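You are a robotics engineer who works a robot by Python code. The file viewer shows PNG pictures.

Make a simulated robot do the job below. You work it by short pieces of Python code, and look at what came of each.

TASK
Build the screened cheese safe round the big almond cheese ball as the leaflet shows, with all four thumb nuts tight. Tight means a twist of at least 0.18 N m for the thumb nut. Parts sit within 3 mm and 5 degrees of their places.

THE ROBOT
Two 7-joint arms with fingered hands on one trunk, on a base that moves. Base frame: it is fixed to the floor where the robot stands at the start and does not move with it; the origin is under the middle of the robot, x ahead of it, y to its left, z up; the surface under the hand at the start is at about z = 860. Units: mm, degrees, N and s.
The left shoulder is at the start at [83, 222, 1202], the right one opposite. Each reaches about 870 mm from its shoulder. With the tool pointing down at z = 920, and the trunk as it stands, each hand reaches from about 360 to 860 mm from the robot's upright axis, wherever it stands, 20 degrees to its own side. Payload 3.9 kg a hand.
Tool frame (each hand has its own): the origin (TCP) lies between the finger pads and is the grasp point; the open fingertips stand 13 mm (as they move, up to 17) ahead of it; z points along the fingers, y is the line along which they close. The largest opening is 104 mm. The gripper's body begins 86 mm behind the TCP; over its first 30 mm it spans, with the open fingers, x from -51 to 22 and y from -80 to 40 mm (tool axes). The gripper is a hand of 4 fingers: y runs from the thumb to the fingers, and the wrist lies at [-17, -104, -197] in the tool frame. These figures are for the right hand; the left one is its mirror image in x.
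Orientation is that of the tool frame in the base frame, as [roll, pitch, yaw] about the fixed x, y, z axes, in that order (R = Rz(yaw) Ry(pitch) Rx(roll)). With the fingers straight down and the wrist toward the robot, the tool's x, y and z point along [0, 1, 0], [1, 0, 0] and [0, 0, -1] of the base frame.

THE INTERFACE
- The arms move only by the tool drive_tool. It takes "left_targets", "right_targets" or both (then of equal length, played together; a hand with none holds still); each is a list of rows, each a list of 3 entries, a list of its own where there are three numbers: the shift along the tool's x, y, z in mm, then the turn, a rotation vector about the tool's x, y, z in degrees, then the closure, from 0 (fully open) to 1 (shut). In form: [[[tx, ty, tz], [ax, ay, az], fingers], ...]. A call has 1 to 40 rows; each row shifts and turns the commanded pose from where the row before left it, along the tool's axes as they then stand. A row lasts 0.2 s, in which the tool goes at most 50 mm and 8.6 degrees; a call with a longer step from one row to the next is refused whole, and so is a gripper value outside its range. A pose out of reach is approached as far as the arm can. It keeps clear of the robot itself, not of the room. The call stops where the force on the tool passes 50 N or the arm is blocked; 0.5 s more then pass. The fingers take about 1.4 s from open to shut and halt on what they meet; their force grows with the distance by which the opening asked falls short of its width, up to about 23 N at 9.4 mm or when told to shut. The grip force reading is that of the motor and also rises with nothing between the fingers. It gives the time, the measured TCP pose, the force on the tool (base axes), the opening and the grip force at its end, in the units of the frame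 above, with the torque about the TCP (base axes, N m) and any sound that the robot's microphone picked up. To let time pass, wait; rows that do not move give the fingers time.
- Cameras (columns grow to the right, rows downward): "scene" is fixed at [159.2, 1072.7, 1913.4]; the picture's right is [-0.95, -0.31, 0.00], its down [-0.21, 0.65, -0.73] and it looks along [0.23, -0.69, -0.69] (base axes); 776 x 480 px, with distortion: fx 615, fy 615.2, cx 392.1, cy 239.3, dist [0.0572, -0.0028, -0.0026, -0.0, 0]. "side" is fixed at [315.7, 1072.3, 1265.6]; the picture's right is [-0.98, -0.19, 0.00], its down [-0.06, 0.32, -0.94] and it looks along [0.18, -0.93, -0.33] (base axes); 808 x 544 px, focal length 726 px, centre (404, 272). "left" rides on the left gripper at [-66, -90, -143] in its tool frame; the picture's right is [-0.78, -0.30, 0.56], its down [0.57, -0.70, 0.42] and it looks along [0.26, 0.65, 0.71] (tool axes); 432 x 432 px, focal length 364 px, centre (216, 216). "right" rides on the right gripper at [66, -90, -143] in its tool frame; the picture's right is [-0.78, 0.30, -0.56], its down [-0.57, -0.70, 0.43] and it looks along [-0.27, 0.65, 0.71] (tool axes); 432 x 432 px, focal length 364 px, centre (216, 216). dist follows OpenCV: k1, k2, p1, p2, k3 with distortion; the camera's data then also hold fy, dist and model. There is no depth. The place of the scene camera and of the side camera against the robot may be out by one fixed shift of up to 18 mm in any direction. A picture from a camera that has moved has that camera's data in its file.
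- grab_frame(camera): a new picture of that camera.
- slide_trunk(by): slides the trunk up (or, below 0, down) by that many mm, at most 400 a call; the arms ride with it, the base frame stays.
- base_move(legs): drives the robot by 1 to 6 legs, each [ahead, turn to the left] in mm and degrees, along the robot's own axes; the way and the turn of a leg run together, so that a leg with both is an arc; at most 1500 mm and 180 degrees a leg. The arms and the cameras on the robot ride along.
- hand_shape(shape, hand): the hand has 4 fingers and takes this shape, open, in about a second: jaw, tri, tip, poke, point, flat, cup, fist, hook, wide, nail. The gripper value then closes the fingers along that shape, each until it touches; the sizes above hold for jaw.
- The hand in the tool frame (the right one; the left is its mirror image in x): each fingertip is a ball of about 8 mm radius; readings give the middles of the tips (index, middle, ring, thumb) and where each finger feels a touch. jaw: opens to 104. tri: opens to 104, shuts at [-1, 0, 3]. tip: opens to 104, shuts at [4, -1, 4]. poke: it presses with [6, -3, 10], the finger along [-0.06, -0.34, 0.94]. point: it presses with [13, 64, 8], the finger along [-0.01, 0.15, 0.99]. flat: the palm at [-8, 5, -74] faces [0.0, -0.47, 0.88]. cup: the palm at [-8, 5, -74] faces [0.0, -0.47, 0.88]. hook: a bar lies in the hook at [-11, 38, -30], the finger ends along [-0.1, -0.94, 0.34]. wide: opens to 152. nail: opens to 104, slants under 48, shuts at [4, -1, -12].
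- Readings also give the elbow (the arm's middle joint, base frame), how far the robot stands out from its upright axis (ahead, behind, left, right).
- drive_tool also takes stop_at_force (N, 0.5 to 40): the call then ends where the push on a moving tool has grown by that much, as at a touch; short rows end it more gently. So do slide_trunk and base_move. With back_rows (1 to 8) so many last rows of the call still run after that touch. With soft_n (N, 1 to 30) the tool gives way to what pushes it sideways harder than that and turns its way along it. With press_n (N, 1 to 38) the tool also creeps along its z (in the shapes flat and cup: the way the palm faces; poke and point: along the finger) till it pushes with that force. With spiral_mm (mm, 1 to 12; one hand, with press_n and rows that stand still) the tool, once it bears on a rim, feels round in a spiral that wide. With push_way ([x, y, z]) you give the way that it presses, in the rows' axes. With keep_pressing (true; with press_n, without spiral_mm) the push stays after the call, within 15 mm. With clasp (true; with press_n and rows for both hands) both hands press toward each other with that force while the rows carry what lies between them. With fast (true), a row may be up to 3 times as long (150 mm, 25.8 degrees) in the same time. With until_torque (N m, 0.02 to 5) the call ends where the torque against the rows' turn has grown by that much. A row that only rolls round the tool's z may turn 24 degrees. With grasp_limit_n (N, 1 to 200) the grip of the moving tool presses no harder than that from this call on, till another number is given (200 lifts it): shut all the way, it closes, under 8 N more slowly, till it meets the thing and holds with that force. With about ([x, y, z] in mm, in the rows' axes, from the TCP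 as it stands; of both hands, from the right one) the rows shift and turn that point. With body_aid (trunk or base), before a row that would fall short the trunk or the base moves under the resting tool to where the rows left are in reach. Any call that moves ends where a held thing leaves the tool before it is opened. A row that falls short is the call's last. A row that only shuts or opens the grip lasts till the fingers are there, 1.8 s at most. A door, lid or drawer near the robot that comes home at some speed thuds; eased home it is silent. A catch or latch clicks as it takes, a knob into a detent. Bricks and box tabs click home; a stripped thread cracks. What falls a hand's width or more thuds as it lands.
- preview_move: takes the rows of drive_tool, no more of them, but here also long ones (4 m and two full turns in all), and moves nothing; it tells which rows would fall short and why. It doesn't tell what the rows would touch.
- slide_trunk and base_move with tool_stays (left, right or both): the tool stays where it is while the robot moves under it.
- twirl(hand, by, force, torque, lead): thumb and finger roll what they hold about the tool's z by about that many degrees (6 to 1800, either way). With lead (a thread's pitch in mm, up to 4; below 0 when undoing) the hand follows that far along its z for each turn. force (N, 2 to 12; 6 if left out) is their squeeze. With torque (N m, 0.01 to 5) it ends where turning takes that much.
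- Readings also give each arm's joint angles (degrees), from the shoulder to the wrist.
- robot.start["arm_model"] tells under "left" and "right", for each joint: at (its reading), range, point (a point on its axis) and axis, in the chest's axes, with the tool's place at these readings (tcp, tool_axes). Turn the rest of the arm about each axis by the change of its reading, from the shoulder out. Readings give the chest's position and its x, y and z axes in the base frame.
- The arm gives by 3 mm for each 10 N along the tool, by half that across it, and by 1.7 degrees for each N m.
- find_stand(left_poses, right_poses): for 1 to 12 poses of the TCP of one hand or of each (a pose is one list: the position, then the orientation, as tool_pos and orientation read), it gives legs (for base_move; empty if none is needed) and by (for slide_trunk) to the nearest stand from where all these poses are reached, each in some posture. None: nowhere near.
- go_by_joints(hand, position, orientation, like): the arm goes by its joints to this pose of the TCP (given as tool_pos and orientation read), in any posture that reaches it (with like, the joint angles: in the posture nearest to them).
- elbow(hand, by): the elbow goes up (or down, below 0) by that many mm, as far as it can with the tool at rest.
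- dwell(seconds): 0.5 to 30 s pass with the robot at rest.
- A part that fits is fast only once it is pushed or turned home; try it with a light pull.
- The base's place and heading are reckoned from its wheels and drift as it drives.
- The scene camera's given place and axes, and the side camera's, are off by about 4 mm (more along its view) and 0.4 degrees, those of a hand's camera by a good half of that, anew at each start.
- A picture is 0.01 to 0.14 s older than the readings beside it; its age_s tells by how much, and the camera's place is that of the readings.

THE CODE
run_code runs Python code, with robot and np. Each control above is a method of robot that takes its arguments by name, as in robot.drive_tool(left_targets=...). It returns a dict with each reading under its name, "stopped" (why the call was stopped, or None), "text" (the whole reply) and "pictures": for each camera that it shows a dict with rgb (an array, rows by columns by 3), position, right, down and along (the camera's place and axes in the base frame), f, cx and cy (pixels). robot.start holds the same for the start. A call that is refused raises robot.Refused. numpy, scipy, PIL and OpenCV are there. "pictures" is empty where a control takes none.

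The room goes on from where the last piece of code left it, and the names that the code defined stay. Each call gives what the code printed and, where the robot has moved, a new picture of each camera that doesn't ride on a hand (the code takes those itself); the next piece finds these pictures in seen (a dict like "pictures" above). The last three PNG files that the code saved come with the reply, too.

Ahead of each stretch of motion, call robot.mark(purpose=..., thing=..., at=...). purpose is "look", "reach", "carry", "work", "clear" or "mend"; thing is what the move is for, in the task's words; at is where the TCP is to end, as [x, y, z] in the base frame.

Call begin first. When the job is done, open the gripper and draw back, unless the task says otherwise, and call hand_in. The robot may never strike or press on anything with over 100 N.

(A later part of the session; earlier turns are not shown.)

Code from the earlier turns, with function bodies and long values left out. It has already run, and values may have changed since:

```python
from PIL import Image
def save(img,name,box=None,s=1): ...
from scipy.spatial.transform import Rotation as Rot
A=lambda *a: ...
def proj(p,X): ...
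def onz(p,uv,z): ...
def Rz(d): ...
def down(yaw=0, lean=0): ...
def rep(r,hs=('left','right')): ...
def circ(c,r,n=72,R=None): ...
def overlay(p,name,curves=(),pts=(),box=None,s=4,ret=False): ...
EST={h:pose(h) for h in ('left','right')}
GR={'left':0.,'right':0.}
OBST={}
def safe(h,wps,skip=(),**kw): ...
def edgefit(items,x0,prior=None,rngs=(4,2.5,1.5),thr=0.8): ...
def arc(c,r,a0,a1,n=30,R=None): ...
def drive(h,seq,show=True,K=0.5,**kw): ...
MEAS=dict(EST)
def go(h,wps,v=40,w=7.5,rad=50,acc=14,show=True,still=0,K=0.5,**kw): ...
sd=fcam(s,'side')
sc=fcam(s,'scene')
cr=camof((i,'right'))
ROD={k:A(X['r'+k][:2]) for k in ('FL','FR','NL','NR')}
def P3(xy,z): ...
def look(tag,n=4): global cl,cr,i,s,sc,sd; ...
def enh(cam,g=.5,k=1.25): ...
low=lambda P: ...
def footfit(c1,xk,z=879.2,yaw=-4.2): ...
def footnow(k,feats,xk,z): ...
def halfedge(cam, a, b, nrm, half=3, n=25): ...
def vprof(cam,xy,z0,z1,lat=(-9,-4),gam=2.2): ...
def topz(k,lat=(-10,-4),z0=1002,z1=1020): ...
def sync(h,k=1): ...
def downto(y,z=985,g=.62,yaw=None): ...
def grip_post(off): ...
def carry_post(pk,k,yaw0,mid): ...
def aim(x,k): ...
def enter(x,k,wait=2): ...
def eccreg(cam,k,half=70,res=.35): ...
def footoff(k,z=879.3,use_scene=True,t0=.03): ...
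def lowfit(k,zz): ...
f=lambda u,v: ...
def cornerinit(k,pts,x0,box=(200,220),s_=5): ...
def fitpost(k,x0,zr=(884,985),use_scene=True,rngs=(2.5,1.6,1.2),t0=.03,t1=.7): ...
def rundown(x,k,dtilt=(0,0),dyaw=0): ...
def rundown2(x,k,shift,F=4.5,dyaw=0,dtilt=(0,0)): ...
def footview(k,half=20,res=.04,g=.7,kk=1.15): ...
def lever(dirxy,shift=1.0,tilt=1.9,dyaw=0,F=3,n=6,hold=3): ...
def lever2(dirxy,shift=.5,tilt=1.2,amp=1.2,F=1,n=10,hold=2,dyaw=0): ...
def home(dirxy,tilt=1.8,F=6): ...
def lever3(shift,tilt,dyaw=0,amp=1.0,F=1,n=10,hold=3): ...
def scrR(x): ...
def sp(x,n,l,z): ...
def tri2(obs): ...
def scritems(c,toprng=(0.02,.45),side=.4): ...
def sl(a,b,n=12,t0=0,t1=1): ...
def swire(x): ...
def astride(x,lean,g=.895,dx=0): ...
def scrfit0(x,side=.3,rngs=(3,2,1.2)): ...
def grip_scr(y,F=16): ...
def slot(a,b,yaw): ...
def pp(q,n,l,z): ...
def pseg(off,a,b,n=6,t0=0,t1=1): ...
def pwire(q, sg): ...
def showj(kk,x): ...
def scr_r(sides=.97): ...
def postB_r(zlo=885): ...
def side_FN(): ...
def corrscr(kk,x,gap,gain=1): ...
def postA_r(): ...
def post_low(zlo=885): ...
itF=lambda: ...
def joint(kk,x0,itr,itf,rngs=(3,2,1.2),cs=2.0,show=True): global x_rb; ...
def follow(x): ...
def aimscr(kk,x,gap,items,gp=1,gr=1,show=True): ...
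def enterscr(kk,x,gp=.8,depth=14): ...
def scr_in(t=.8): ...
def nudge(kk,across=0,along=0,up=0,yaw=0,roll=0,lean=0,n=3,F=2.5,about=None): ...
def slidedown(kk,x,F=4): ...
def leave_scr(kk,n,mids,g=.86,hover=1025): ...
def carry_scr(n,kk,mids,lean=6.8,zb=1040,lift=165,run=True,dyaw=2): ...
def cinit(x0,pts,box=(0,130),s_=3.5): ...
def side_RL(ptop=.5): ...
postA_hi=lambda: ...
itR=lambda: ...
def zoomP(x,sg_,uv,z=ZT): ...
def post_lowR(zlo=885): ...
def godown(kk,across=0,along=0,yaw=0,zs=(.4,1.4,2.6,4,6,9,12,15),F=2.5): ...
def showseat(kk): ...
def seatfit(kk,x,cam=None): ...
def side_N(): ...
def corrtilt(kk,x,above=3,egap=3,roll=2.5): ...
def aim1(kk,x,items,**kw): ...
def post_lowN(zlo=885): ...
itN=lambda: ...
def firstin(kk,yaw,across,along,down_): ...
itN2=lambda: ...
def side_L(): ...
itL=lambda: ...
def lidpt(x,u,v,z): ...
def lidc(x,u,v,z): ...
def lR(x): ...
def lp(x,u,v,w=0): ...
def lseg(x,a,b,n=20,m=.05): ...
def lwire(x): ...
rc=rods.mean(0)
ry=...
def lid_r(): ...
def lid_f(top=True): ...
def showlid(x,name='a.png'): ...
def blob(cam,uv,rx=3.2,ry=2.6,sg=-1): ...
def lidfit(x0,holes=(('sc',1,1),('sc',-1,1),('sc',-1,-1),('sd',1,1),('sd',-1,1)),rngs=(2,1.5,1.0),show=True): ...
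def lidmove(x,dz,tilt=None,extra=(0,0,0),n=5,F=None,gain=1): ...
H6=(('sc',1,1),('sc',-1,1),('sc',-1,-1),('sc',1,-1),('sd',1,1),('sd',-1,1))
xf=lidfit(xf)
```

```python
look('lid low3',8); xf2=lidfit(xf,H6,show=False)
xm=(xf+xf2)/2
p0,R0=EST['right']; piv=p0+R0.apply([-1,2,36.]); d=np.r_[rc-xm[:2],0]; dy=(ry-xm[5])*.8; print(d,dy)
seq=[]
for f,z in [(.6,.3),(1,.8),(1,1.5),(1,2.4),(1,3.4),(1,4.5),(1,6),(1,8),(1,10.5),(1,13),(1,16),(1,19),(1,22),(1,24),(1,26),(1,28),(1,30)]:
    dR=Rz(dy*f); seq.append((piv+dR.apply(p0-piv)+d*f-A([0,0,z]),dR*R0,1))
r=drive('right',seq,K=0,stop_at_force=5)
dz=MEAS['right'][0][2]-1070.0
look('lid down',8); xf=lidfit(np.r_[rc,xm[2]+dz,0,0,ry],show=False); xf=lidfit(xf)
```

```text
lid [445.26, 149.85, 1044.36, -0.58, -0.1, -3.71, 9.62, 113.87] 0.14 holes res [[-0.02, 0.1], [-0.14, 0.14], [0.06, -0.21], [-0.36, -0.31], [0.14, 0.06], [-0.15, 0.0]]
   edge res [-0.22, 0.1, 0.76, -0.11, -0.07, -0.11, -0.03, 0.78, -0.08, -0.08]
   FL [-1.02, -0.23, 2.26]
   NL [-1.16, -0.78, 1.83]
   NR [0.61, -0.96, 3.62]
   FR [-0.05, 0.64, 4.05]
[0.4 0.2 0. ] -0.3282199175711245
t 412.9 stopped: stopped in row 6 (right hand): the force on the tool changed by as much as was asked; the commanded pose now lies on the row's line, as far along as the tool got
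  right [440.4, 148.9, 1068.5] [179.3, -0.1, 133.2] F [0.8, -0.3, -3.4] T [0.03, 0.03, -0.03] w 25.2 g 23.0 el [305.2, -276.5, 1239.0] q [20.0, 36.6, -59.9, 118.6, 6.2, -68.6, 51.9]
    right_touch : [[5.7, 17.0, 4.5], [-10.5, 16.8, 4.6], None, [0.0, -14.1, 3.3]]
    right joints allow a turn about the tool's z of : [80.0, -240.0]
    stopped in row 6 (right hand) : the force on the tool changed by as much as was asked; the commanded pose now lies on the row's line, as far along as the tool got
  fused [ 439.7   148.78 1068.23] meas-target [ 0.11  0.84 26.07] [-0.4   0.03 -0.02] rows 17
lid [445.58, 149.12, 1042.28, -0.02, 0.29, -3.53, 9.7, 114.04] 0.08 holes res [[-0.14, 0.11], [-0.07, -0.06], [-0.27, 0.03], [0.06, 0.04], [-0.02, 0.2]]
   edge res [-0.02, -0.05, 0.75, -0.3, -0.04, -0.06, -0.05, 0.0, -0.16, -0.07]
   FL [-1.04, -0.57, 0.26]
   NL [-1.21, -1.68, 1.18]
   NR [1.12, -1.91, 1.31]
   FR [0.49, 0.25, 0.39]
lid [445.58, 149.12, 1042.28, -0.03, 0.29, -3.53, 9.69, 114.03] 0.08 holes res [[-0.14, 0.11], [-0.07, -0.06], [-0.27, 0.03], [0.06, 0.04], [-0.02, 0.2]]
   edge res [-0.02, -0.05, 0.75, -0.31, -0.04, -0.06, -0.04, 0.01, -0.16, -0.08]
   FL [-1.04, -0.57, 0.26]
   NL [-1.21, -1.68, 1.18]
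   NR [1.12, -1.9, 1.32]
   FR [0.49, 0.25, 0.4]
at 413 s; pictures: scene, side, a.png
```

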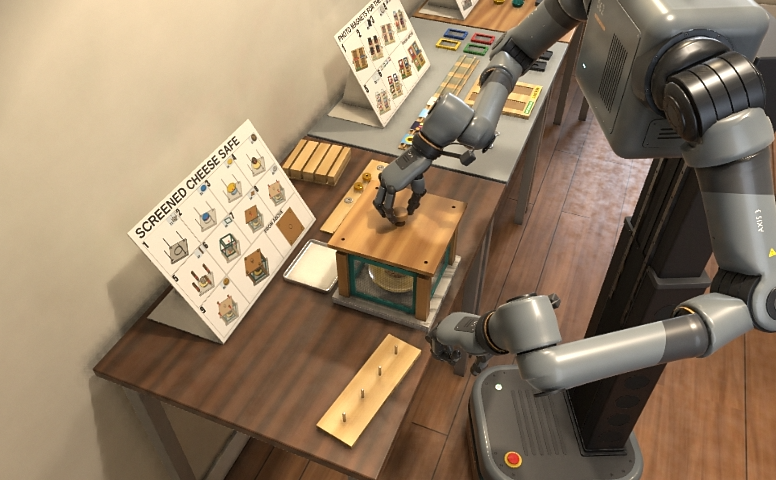

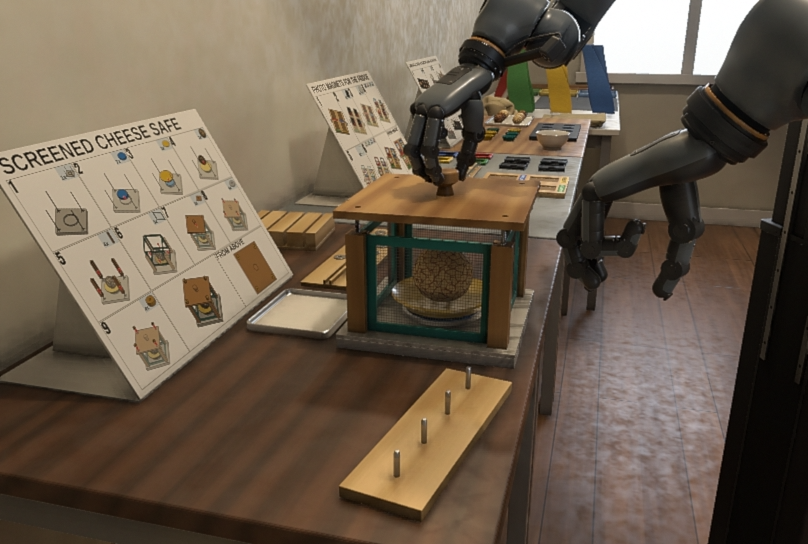

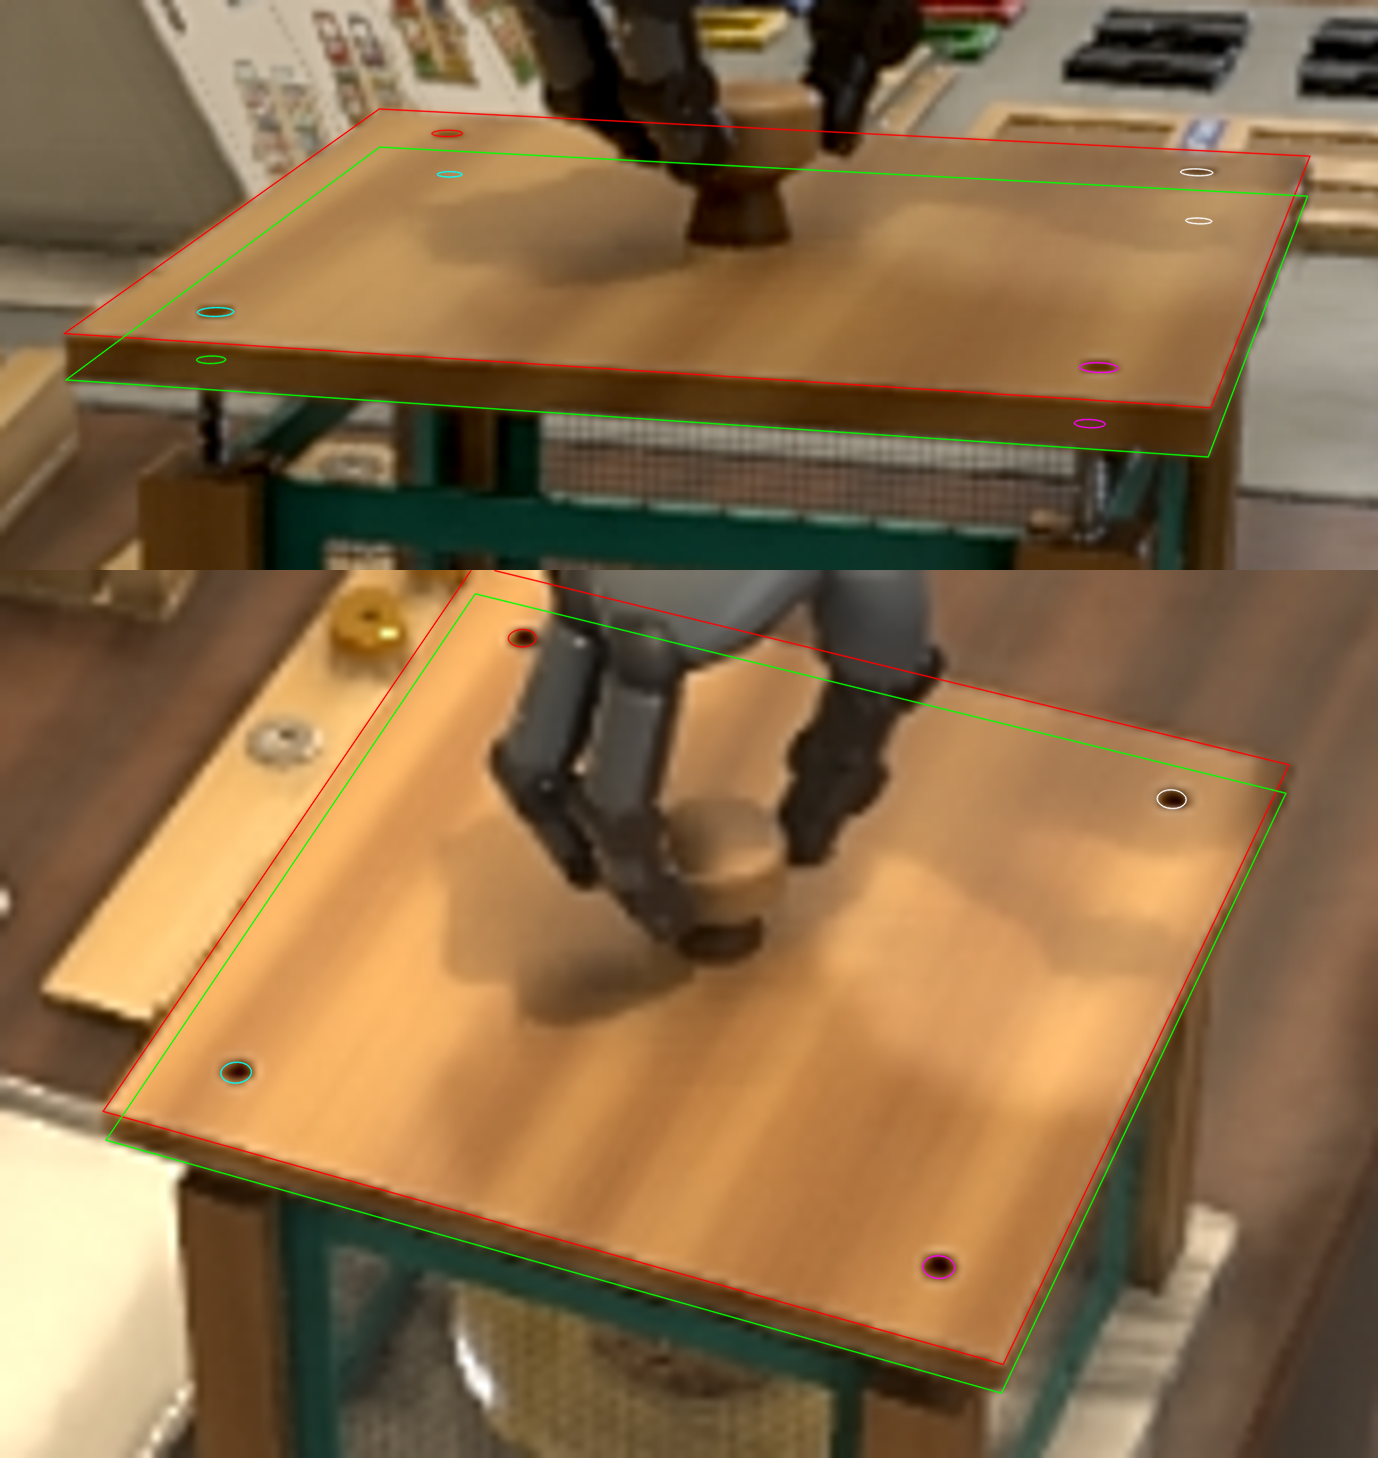

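```python
p0,R0=EST['right']; piv=p0+R0.apply([-1,2,36.]); d=A([0.1,0.9,0]); dy=-0.6
seq=[]
for f,z in [(.4,-.3),(.8,-.3),(1,-.2),(1,0),(1,0)]:
    dR=Rz(dy*f); seq.append((piv+dR.apply(p0-piv)+d*f-A([0,0,z]),dR*R0,1))
r=drive('right',seq,K=0,stop_at_force=4)
look('lid adj',8); xf=lidfit(np.r_[rc,xf[2],0,0,ry],H6,show=False); xf=lidfit(xf,H6)
```

```text
t 414.1 stopped: None
  right [439.1, 149.4, 1068.8] [179.4, -0.1, 132.7] F [0.2, 0.5, -3.4] T [-0.02, 0.01, 0.01] w 25.3 g 22.7 el [305.4, -275.2, 1233.5] q [20.0, 36.2, -59.9, 118.5, 5.9, -69.0, 52.3]
    right_touch : [[6.5, 17.5, 4.0], [-10.8, 17.5, 3.9], None, [0.4, -14.3, 3.2]]
    right joints allow a turn about the tool's z of : [80.0, -240.0]
  fused [ 438.64  149.4  1068.26] meas-target [-1.14 -0.3   0.03] [-0.01  0.1   0.13] rows 5
lid [445.2, 149.92, 1041.49, -0.32, -0.02, -4.01, 9.33, 114.12] 0.09 holes res [[-0.05, 0.03], [0.01, -0.04], [-0.31, 0.03], [-1.03, -0.09], [0.33, 0.07], [-0.38, 0.11]]
   edge res [0.05, -0.02, 0.76, -0.38, -0.03, -0.04, -0.11, -0.15, 0.05, -0.05]
   FL [-0.67, -0.62, -0.07]
   NL [-0.74, -0.23, -0.21]
   NR [0.09, -0.36, 0.8]
   FR [-0.63, 0.31, 0.94]
lid [445.19, 149.92, 1041.49, -0.33, -0.02, -4.01, 9.34, 114.11] 0.09 holes res [[-0.05, 0.03], [0.01, -0.04], [-0.31, 0.03], [-1.03, -0.09], [0.33, 0.07], [-0.38, 0.11]]
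   edge res [0.05, -0.02, 0.76, -0.38, -0.04, -0.04, -0.11, -0.15, 0.04, -0.05]
   FL [-0.67, -0.62, -0.09]
   NL [-0.74, -0.23, -0.22]
   NR [0.09, -0.36, 0.8]
   FR [-0.63, 0.31, 0.93]
at 414 s; pictures: scene, side, a.png
```

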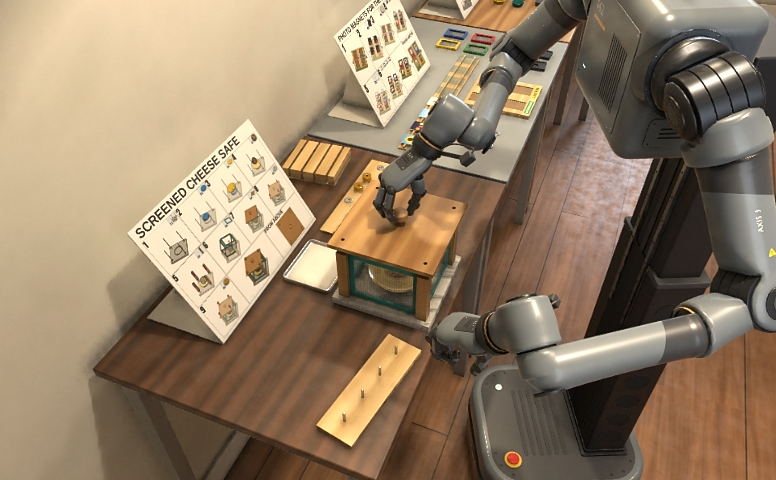

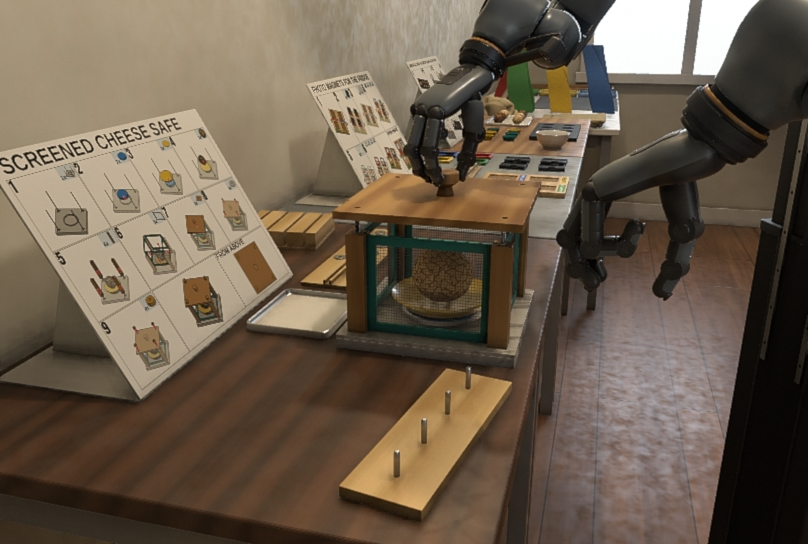

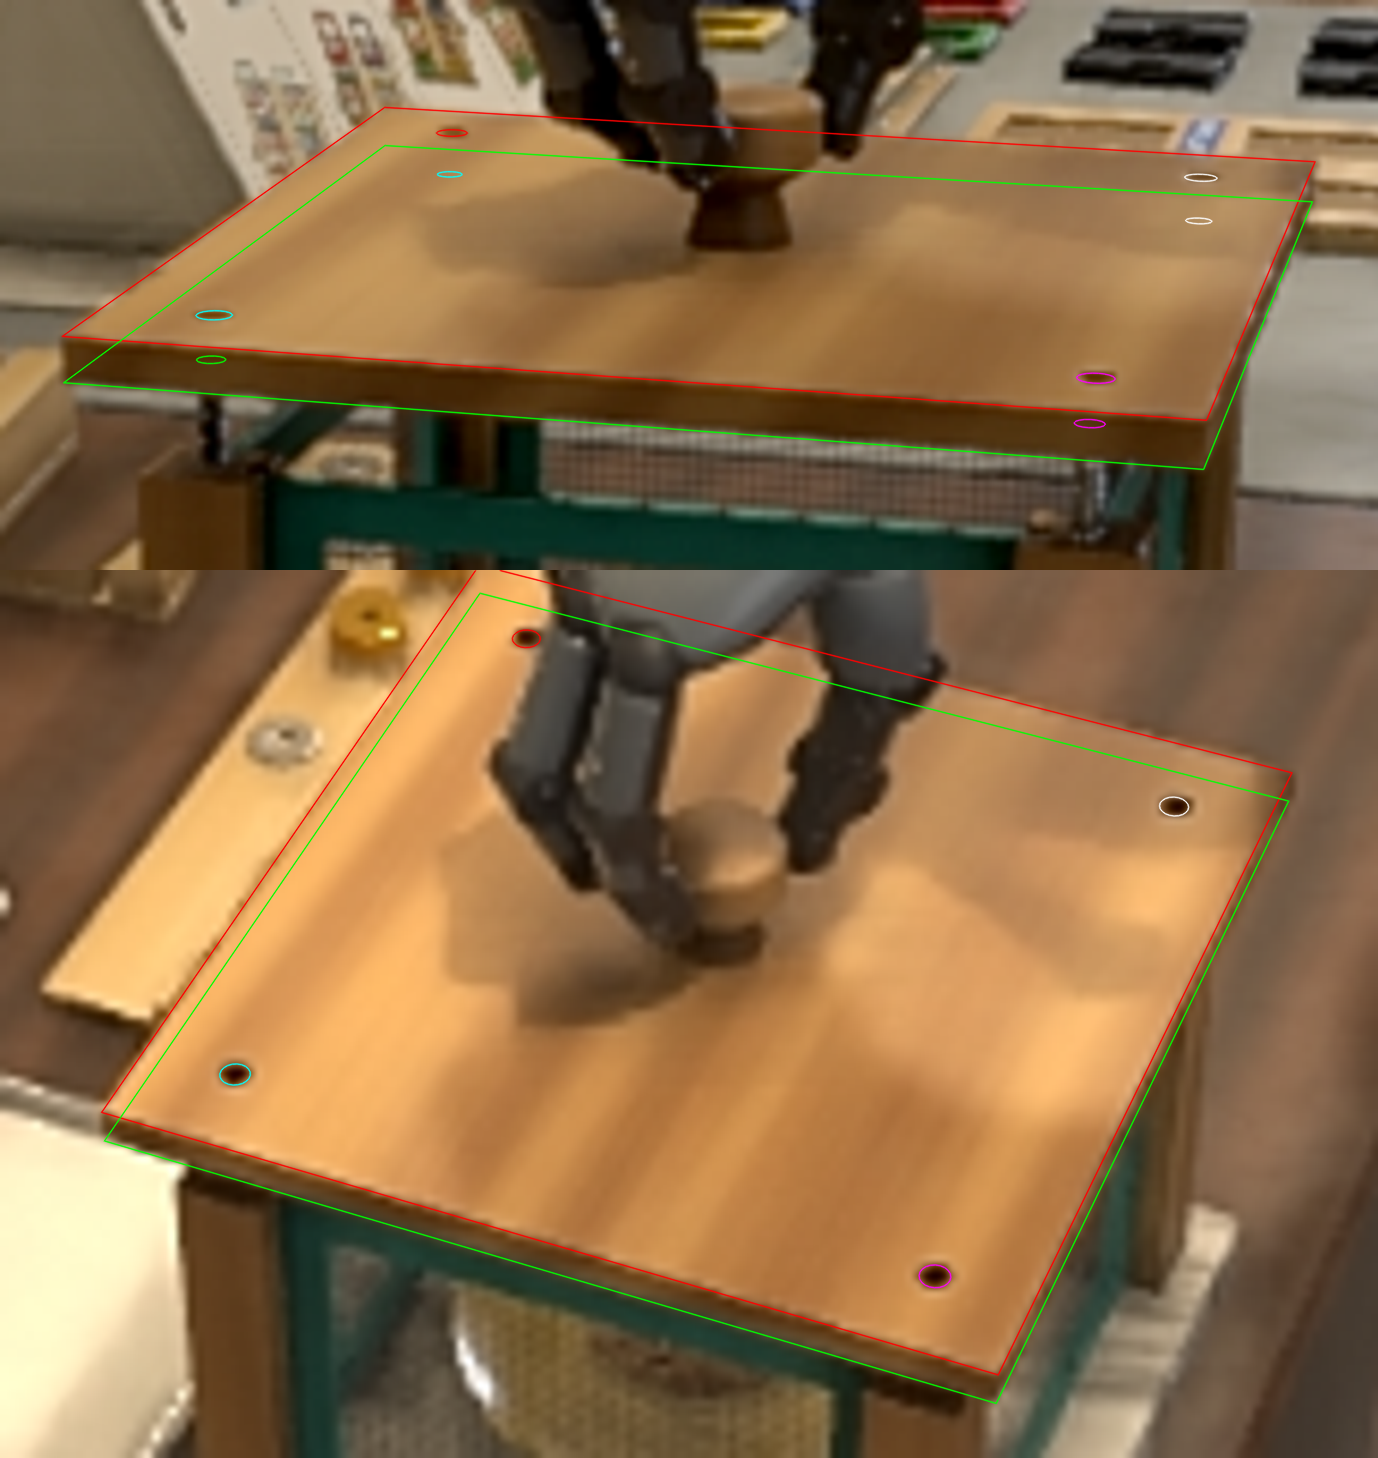

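```python
p0,R0=EST['right']; zm=MEAS['right'][0][2]; d=A([.4,.2,0])
robot.mark(purpose='carry',thing='lid',at=[439,150,1046])
r=drive('right',[(p0+d-A([0,0,z]),R0,1) for z in (.8,1.8,3,4.5,6.5,9,12,15,18,20,22,23.5,25,26.5,28)],K=0,stop_at_force=7)
dz=MEAS['right'][0][2]-zm; print(dz)
look('lid down2',8); xf=lidfit(np.r_[rc,xf[2]+dz,0,0,ry],(('sc',1,1),('sc',-1,1),('sc',-1,-1)),show=False); showlid(xf)
```

```text
t 417.6 stopped: stopped in row 15 (right hand): the force on the tool changed by as much as was asked; the commanded pose now lies on the row's line, as far along as the tool got
  right [442.1, 149.9, 1046.6] [179.3, -0.1, 132.7] F [0.4, 0.2, -1.2] T [0.06, 0.01, -0.01] w 25.4 g 22.8 el [299.3, -275.4, 1232.2] q [18.9, 35.3, -60.8, 115.0, 4.1, -65.8, 52.5]
    right_touch : [[6.7, 16.9, 3.9], [-10.5, 16.6, 2.4], None, [0.2, -14.8, 3.0]]
    right joints allow a turn about the tool's z of : [90.0, -240.0]
    stopped in row 15 (right hand) : the force on the tool changed by as much as was asked; the commanded pose now lies on the row's line, as far along as the tool got
  fused [ 440.91  149.87 1046.95] meas-target [ 0.73 -0.04  6.72] [0.03 0.02 0.07] rows 15
-21.31359995287403
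lid [446.29, 150.03, 1019.41, -0.11, 0.17, -4.24, 9.99, 114.01] 0.16 holes res [[0.19, 0.52], [-0.26, 0.25], [-0.27, 0.38]]
   edge res [-0.13, -0.14, 0.72, 0.18, -0.01, -0.04, -0.01, 0.01, 0.1, -0.09]
   FL [0.73, -0.86, -22.81]
   NL [0.71, 0.25, -22.32]
   NR [0.81, 0.17, -21.95]
   FR [0.04, 0.11, -22.44]
at 418 s; pictures: scene, side, a.png
```

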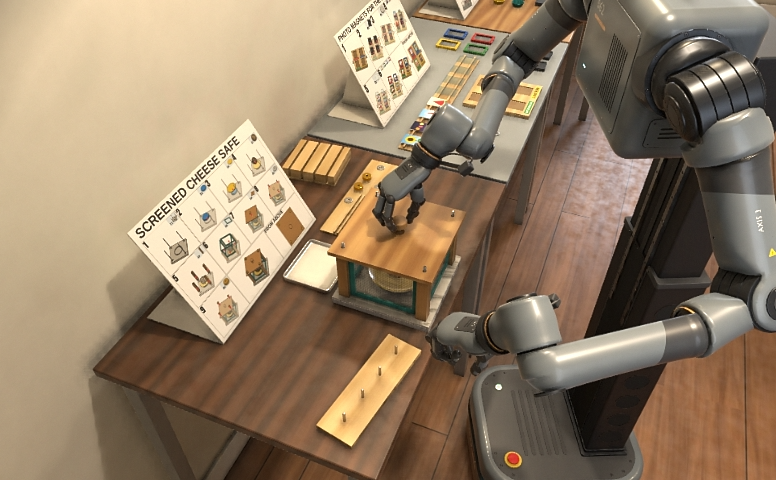

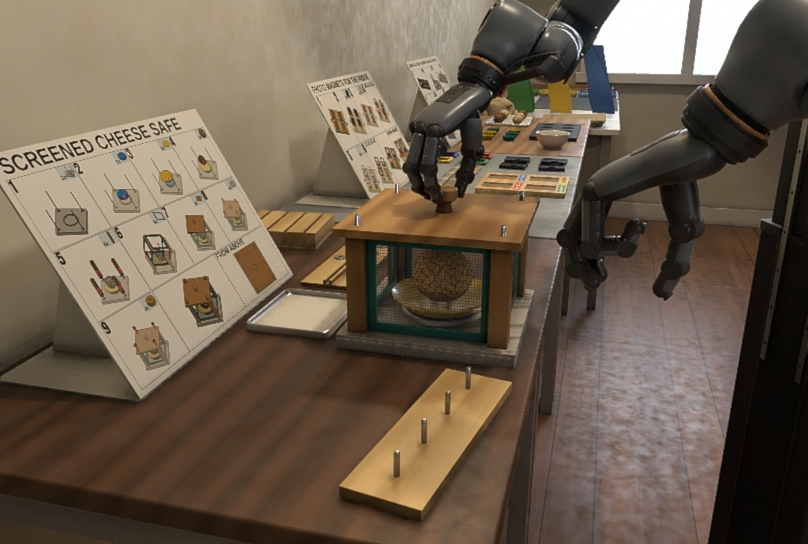

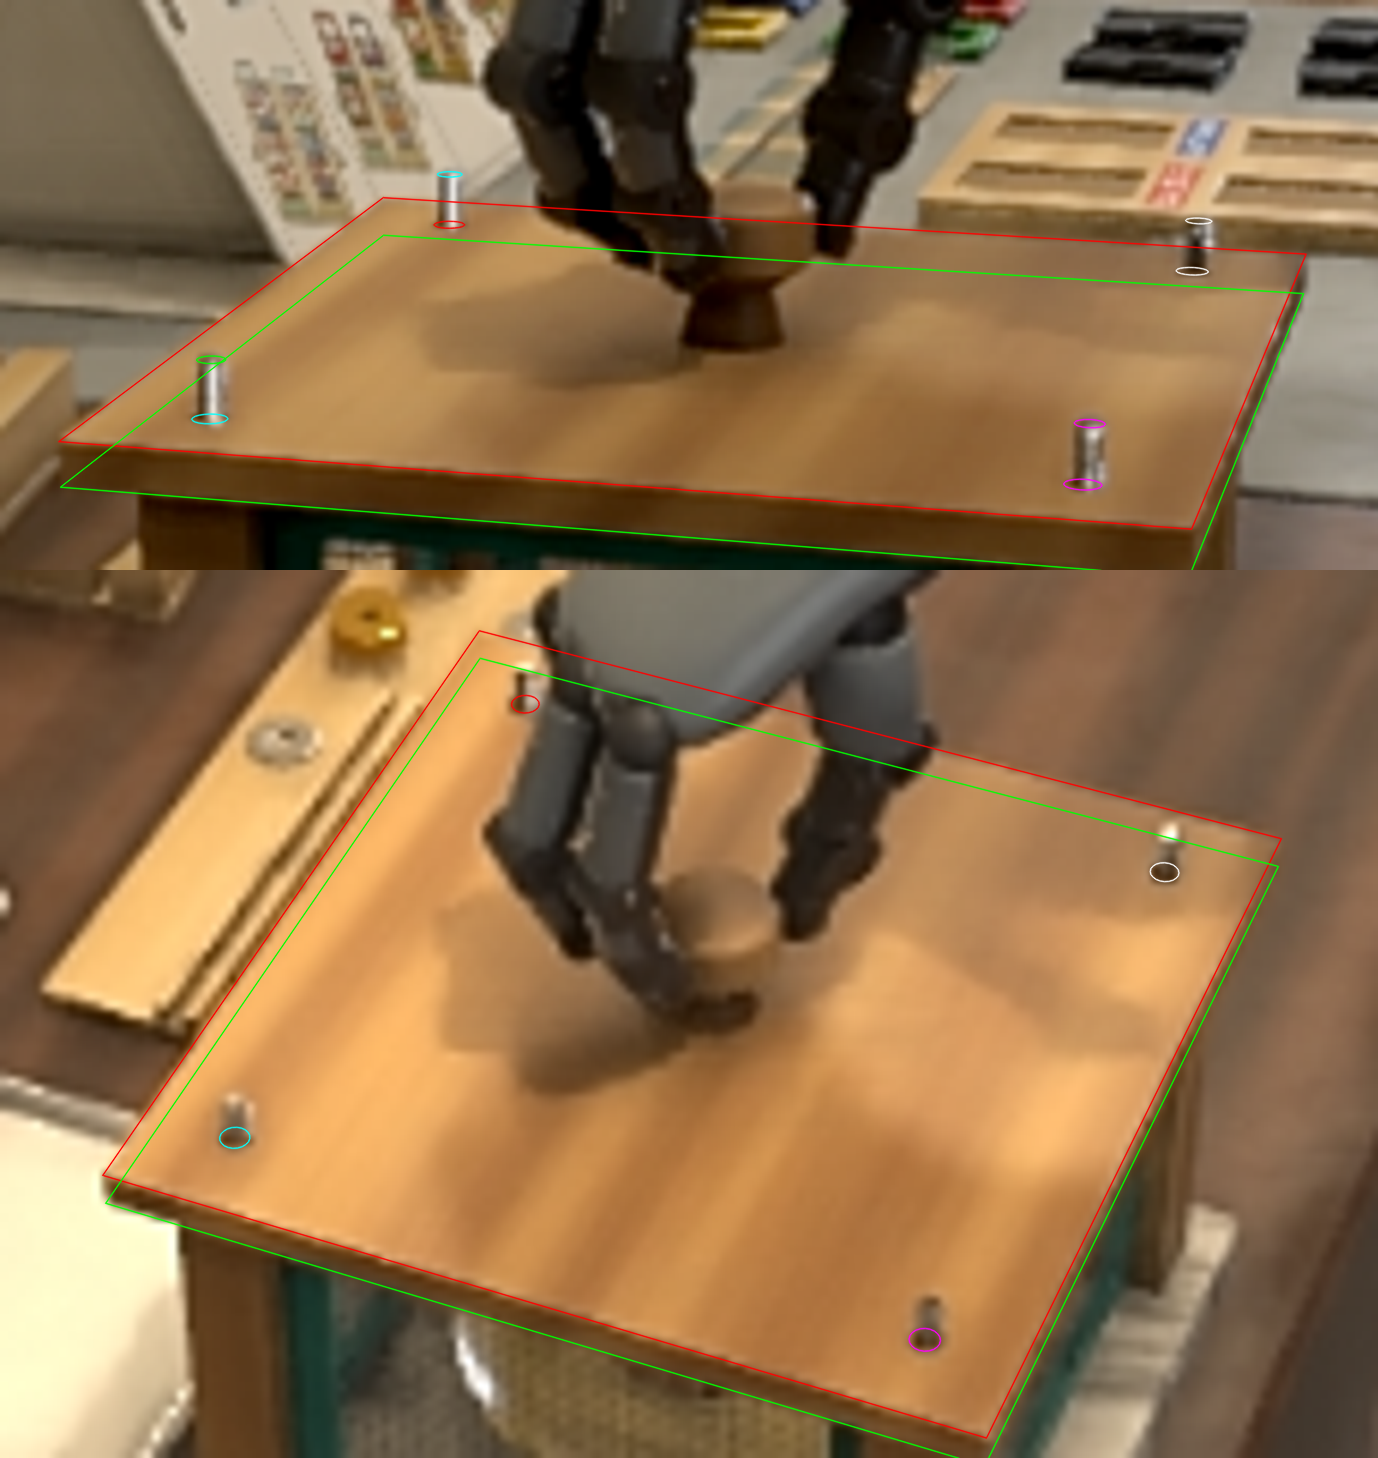

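```python
LIDZ=1019.6
p0,R0=EST['right']
robot.mark(purpose='clear',thing='lid',at=[470,110,1100])
r=drive('right',[(p0,R0,.72),(p0+A([0,0,1]),R0,.62)],K=0,show=False)
r=go('right',[(p0+A([0,0,35]),R0,.5),(A([475,100,1105]),down(38),.2)],v=30,acc=10,rad=25,show=False)
for k,(a,b) in dict(lidF=('FL','FR'),lidR=('FR','NR'),lidN=('NR','NL'),lidL=('NL','FL')).items():
    ca,cb=[rc+(A(ROD[q])-rc)*109/90 for q in (a,b)]; OBST[k]=(P3(ca,1015),P3(cb,1015),6)
OBST['knob']=(P3(rc,1020),P3(rc,1040),17)
WS={1:A([621.5,-236.6]),2:A([600.1,-153.8]),3:A([605.3,-110.2]),4:A([656.6,-76.3])}
NT={1:A([640.1,-177.1]),2:A([647.7,-131.2]),3:A([605.7,-67.8]),4:A([608.3,-18.7])}
Rw=down(30); tw=P3(WS[1],905)-Rw.apply([4,-1,0])
robot.mark(purpose='reach',thing='washer',at=P3(WS[1],872).round().tolist())
r=robot.hand_shape(shape='nail',hand='right'); rep(r,('right',)); print(r['right_fingertips']); GR['right']=0
wps=[(A([570,-70,1095]),down(34),.4),(tw+A([-5,15,70]),Rw,.7),(tw,Rw,.7)]
kw=dict(v=42,acc=12,rad=60)
if safe('right',wps,**kw):
    r=go('right',wps,still=1,K=.5,**kw); print(r['right_fingertips']); look('hover w1',8); save(cr['rgb'],'b.png',None,2.4)
```

```text
t 421.3 stopped: None
  right [476.4, 99.0, 1103.2] [180.0, -0.2, 127.9] F [0.6, 0.3, 0.2] T [0.0, -0.02, -0.01] w 95.8 g 0.0 el [305.1, -307.6, 1252.8] q [17.7, 43.1, -51.3, 124.7, 12.4, -71.9, 50.7]
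[[11.6, 56.5, 3.3], [-10.9, -2.7, -40.4], [-30.4, -6.5, -53.8], [-0.3, -60.4, 1.6]]
check ({'upper': (330, 'other_upper'), 'fore': (232, 'rodNR'), 'hand': (146, 'knob'), 'cam': (184, 'knob')}, np.float64(0.1), array([  6.,  61., -43.,  80.,  49., -17.,  16.])) every row is in reach
t 425.0 stopped: None
  right [624.6, -239.0, 904.7] [179.9, 0.0, 120.0] F [1.0, -0.2, 0.4] T [0.03, 0.0, 0.01] w 31.5 g 0.0 el [271.5, -394.0, 1310.3] q [5.7, 61.4, -43.8, 80.8, 48.8, -16.0, 16.5]
    right joints allow a turn about the tool's z of : [150.0, 0.0]
  fused [ 623.65 -239.05  904.47] meas-target [-0.72  0.51 -0.53] [ 0.13 -0.01  0.03] rows 16
[[8.5, 21.8, -12.2], [-11.4, -3.0, -45.8], [-30.4, -6.5, -53.8], [0.7, -23.9, -13.1]]
at 425 s; pictures: scene, side, b.png
```

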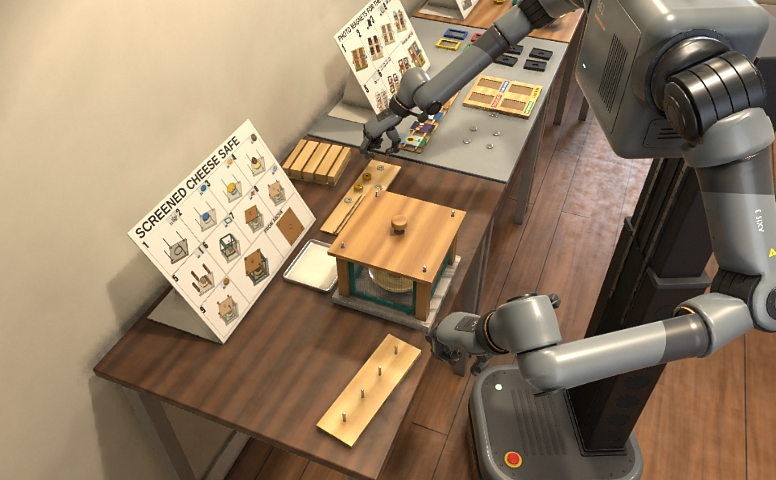

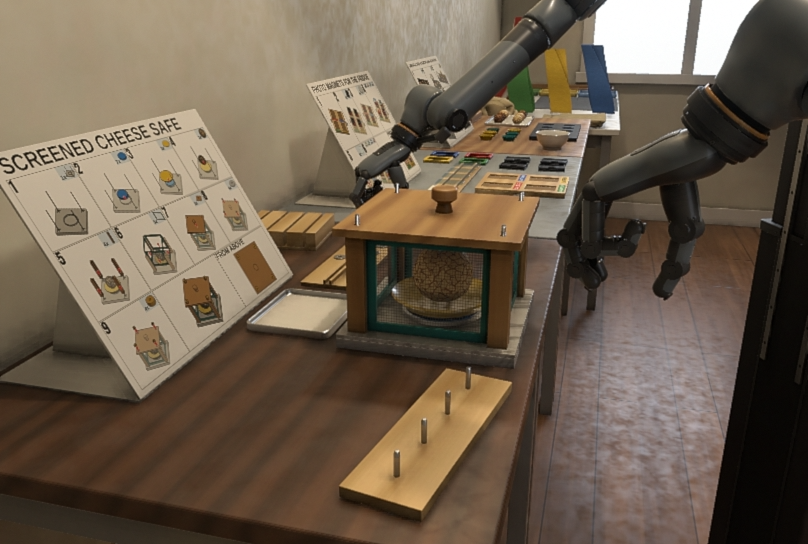

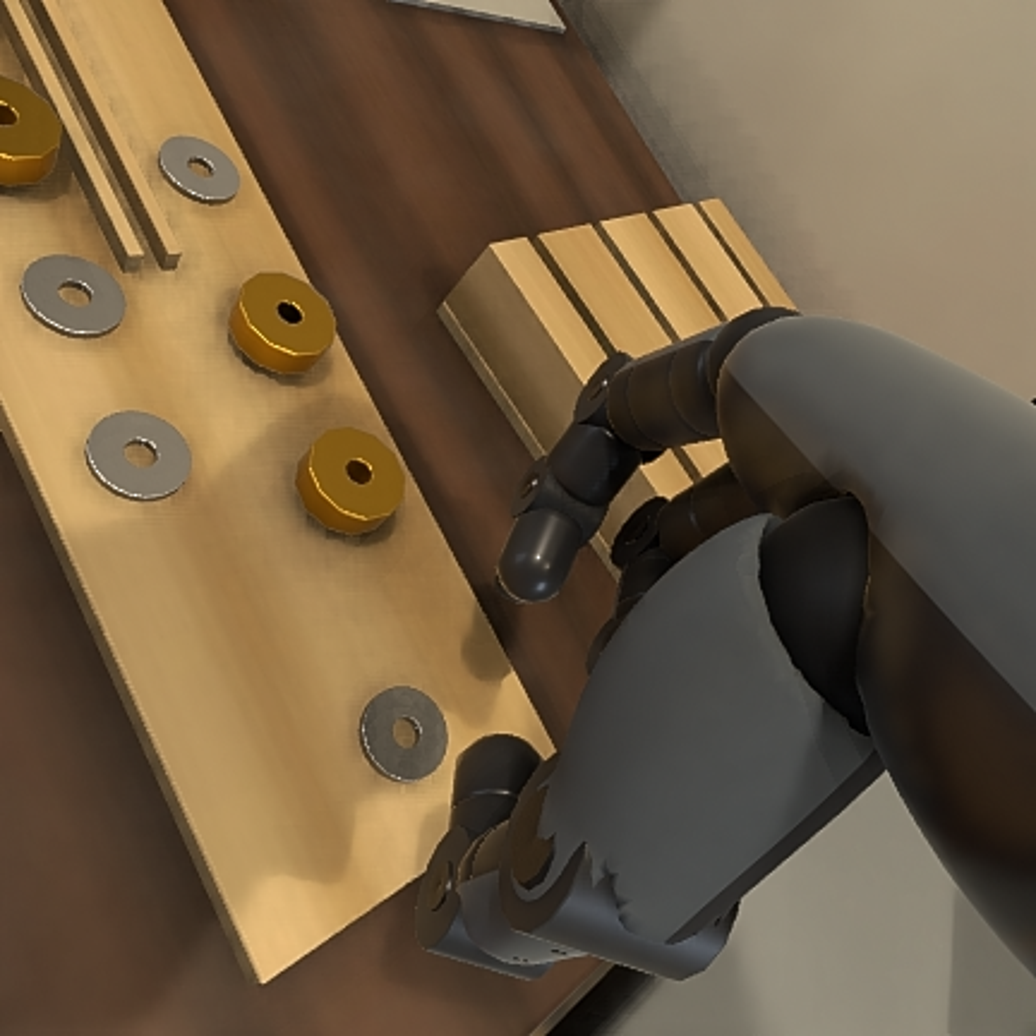

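```python
def wfit(cam,uv,z,r0=10.5):
    c=onz(cam,A(uv),z)
    vb=np.degrees(np.arctan2(*(c-cam['position'])[1::-1]))
    its=[(cam,lambda x:arc(P3(x[:2],z),x[2],vb-85,vb+85,24)),(cam,lambda x:arc(P3(x[:2],z),x[3],vb+100,vb+260,12)),(cam,lambda x:arc(P3(x[:2],z-x[4]),x[2],vb+110,vb+250,16))]
    x,e=edgefit(its,[c[0],c[1],r0,3.3,1.6],prior=lambda x:A([(x[4]-1.6)/.5]),rngs=(3,1.5,1)); return x,e
ims=[]
for k,uv in {1:(405,732),2:(141,452),3:(75,293),4:(201,166)}.items():
    x,e=wfit(cr,A(uv)/2.4,870); print(k,x.round(2).tolist(),round(e,2),WS[k]); u=A(uv)/2.4
    ims.append(overlay(cr,'',[circ(P3(x[:2],870),x[2]),circ(P3(x[:2],870),x[3]),circ(P3(x[:2],870-x[4]),x[2])],box=(round(u[0])-28,round(u[1])-28,round(u[0])+28,round(u[1])+28),s=8,ret=True))
    if k==1: xw=x
for nm,uv in dict(c1=(264,982),c2=(555,752),e1=(5,400),e2=(165,5),r1=(140,262),r2=(178,260)).items(): print(nm,onz(cr,A(uv)/2.4,868.5))
for nm,uv in dict(n1=(358,471),n2=(290,313)).items(): print(nm,onz(cr,A(uv)/2.4,882),onz(cr,A(uv)/2.4,879))
im2=overlay(enh(cr,.8,1.1),'',[],box=(175,195,255,345),s=6,ret=True)
im3=overlay(enh(cr,.8,1.1),'',[],box=(90,105,180,230),s=7.2,ret=True)
top=np.hstack(ims); bot=np.hstack([im2,im3[:900]]); W=top.shape[1]; bot=np.pad(bot,((0,0),(0,W-bot.shape[1]),(0,0)))
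Image.fromarray(np.vstack([top,bot])).save('a.png')
```

```text
1 [621.01, -235.81, 11.02, 3.48, 1.74] 0.08 [ 621.5 -236.6]
2 [599.46, -151.78, 10.73, 3.69, 1.29] 0.1 [ 600.1 -153.8]
3 [605.1, -109.37, 10.75, 3.7, 1.02] 0.08 [ 605.3 -110.2]
4 [656.36, -75.39, 10.61, 3.67, 1.04] 0.08 [656.6 -76.3]
c1 [ 568.7 -259.4  868.5]
c2 [ 656.6 -261.1  868.5]
e1 [ 579.8 -131.4  868.5]
e2 [678.1 -14.6 868.5]
r1 [ 625.  -102.2  868.5]
r2 [ 635.  -102.9  868.5]
n1 [ 639.  -176.5  882. ] [ 641.3 -175.6  879. ]
n2 [ 646.5 -131.5  882. ] [ 648.9 -129.8  879. ]
at 425 s; pictures: a.png
```

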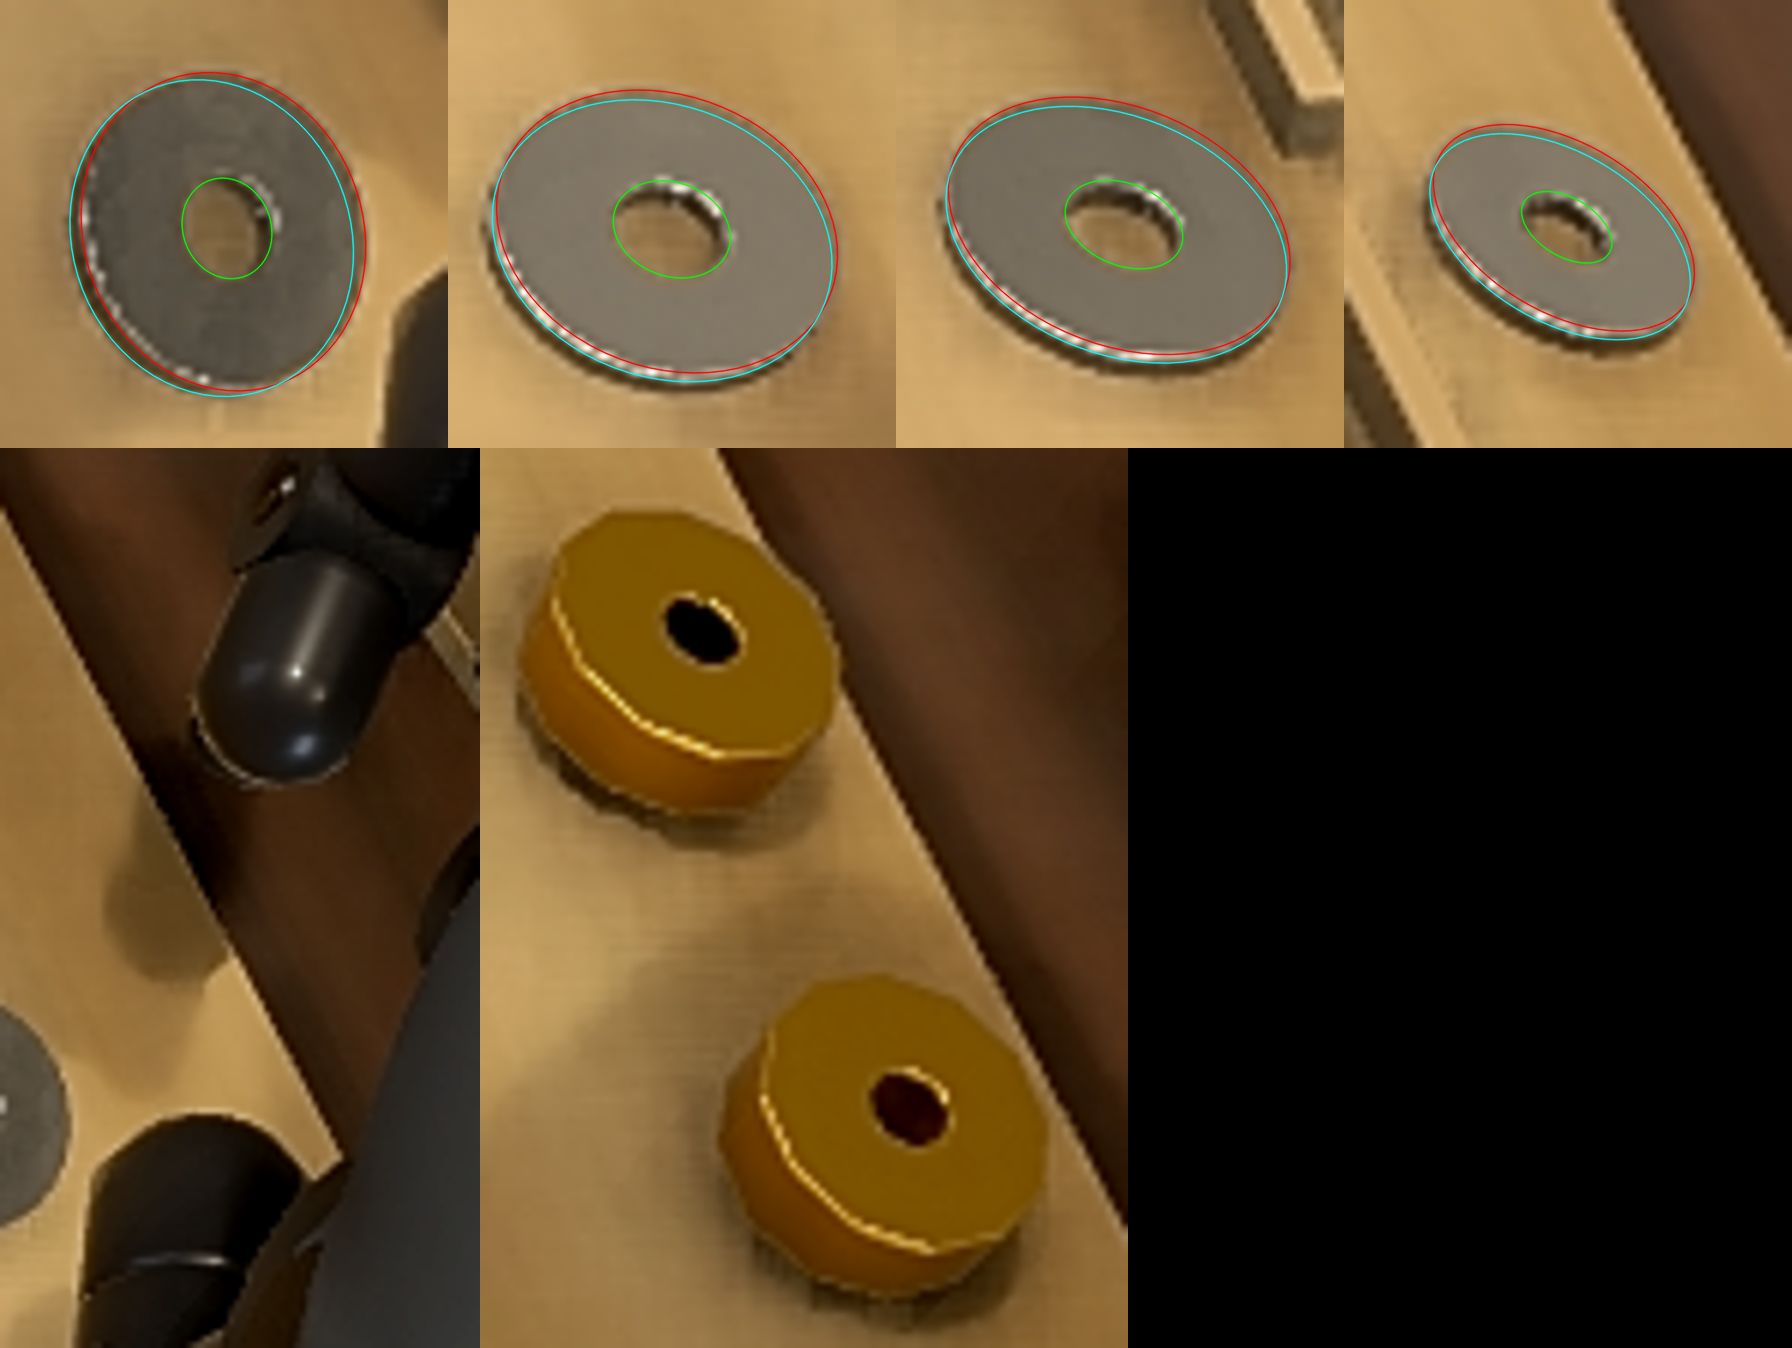

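```python
MID=A([4.3,-1.0,0])
def wfit2(cam,c,z,ang=(-85,85),near=True):
    vb=np.degrees(np.arctan2(*(P3(c,z)-cam['position'])[1::-1]))
    its=[(cam,lambda x:arc(P3(x[:2],x[2]),11.0,vb+ang[0],vb+ang[1],24)),(cam,lambda x:arc(P3(x[:2],x[2]),3.5,vb+100,vb+260,12))]
    if near: its+=[(cam,lambda x:arc(P3(x[:2],x[2]-1.9),11.0,vb+near[0],vb+near[1],16))]
    return edgefit(its,[c[0],c[1],z],prior=lambda x:A([(x[2]-z)/.7]),rngs=(4,2,1.2))
def showw(cam,c,name='b.png',extra=(),half=45,ret=False):
    u=proj(cam,c); box=(round(u[0])-half,round(u[1])-half,round(u[0])+half,round(u[1])+half); s_=560/(2*half)
    a=overlay(enh(cam,.8,1.1),'',[circ(c,11),circ(c,3.5)]+list(extra),box=box,s=s_,ret=True); b=overlay(enh(cam,.8,1.1),'',[],box=box,s=s_,ret=True)
    Image.fromarray(np.hstack([a,b])).save(name)
tg=P3(xw[:2],870.5)-Rw.apply(MID)
r=go('right',[(tg,Rw,.7)],v=14,acc=6,still=1,K=.5)
look('at w1',6); y,e=wfit2(cr,xw[:2],870.2,near=(110,160)); pm,Rm=MEAS['right']; print(y,e,'washer in tool',Rm.inv().apply(y-pm)); showw(cr,y,half=60)
```

```text
t 426.3 stopped: None
  right [625.2, -240.0, 868.8] [179.9, 0.1, 120.0] F [-0.7, -0.3, -0.4] T [0.02, 0.02, 0.0] w 31.5 g 0.1 el [282.8, -372.8, 1293.5] q [9.3, 56.8, -48.2, 72.5, 52.0, -12.4, 12.4]
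    right joints allow a turn about the tool's z of : [140.0, 0.0]
  fused [ 624.75 -238.86  869.25] meas-target [ 0.73  0.18 -1.25] [ 0.08 -0.08  0.04] rows 6
[ 620.  -236.6  870.2] 0.09234861763044534 washer in tool [ 4.3 -3.  -1. ]
at 426 s; pictures: scene, side, b.png
```

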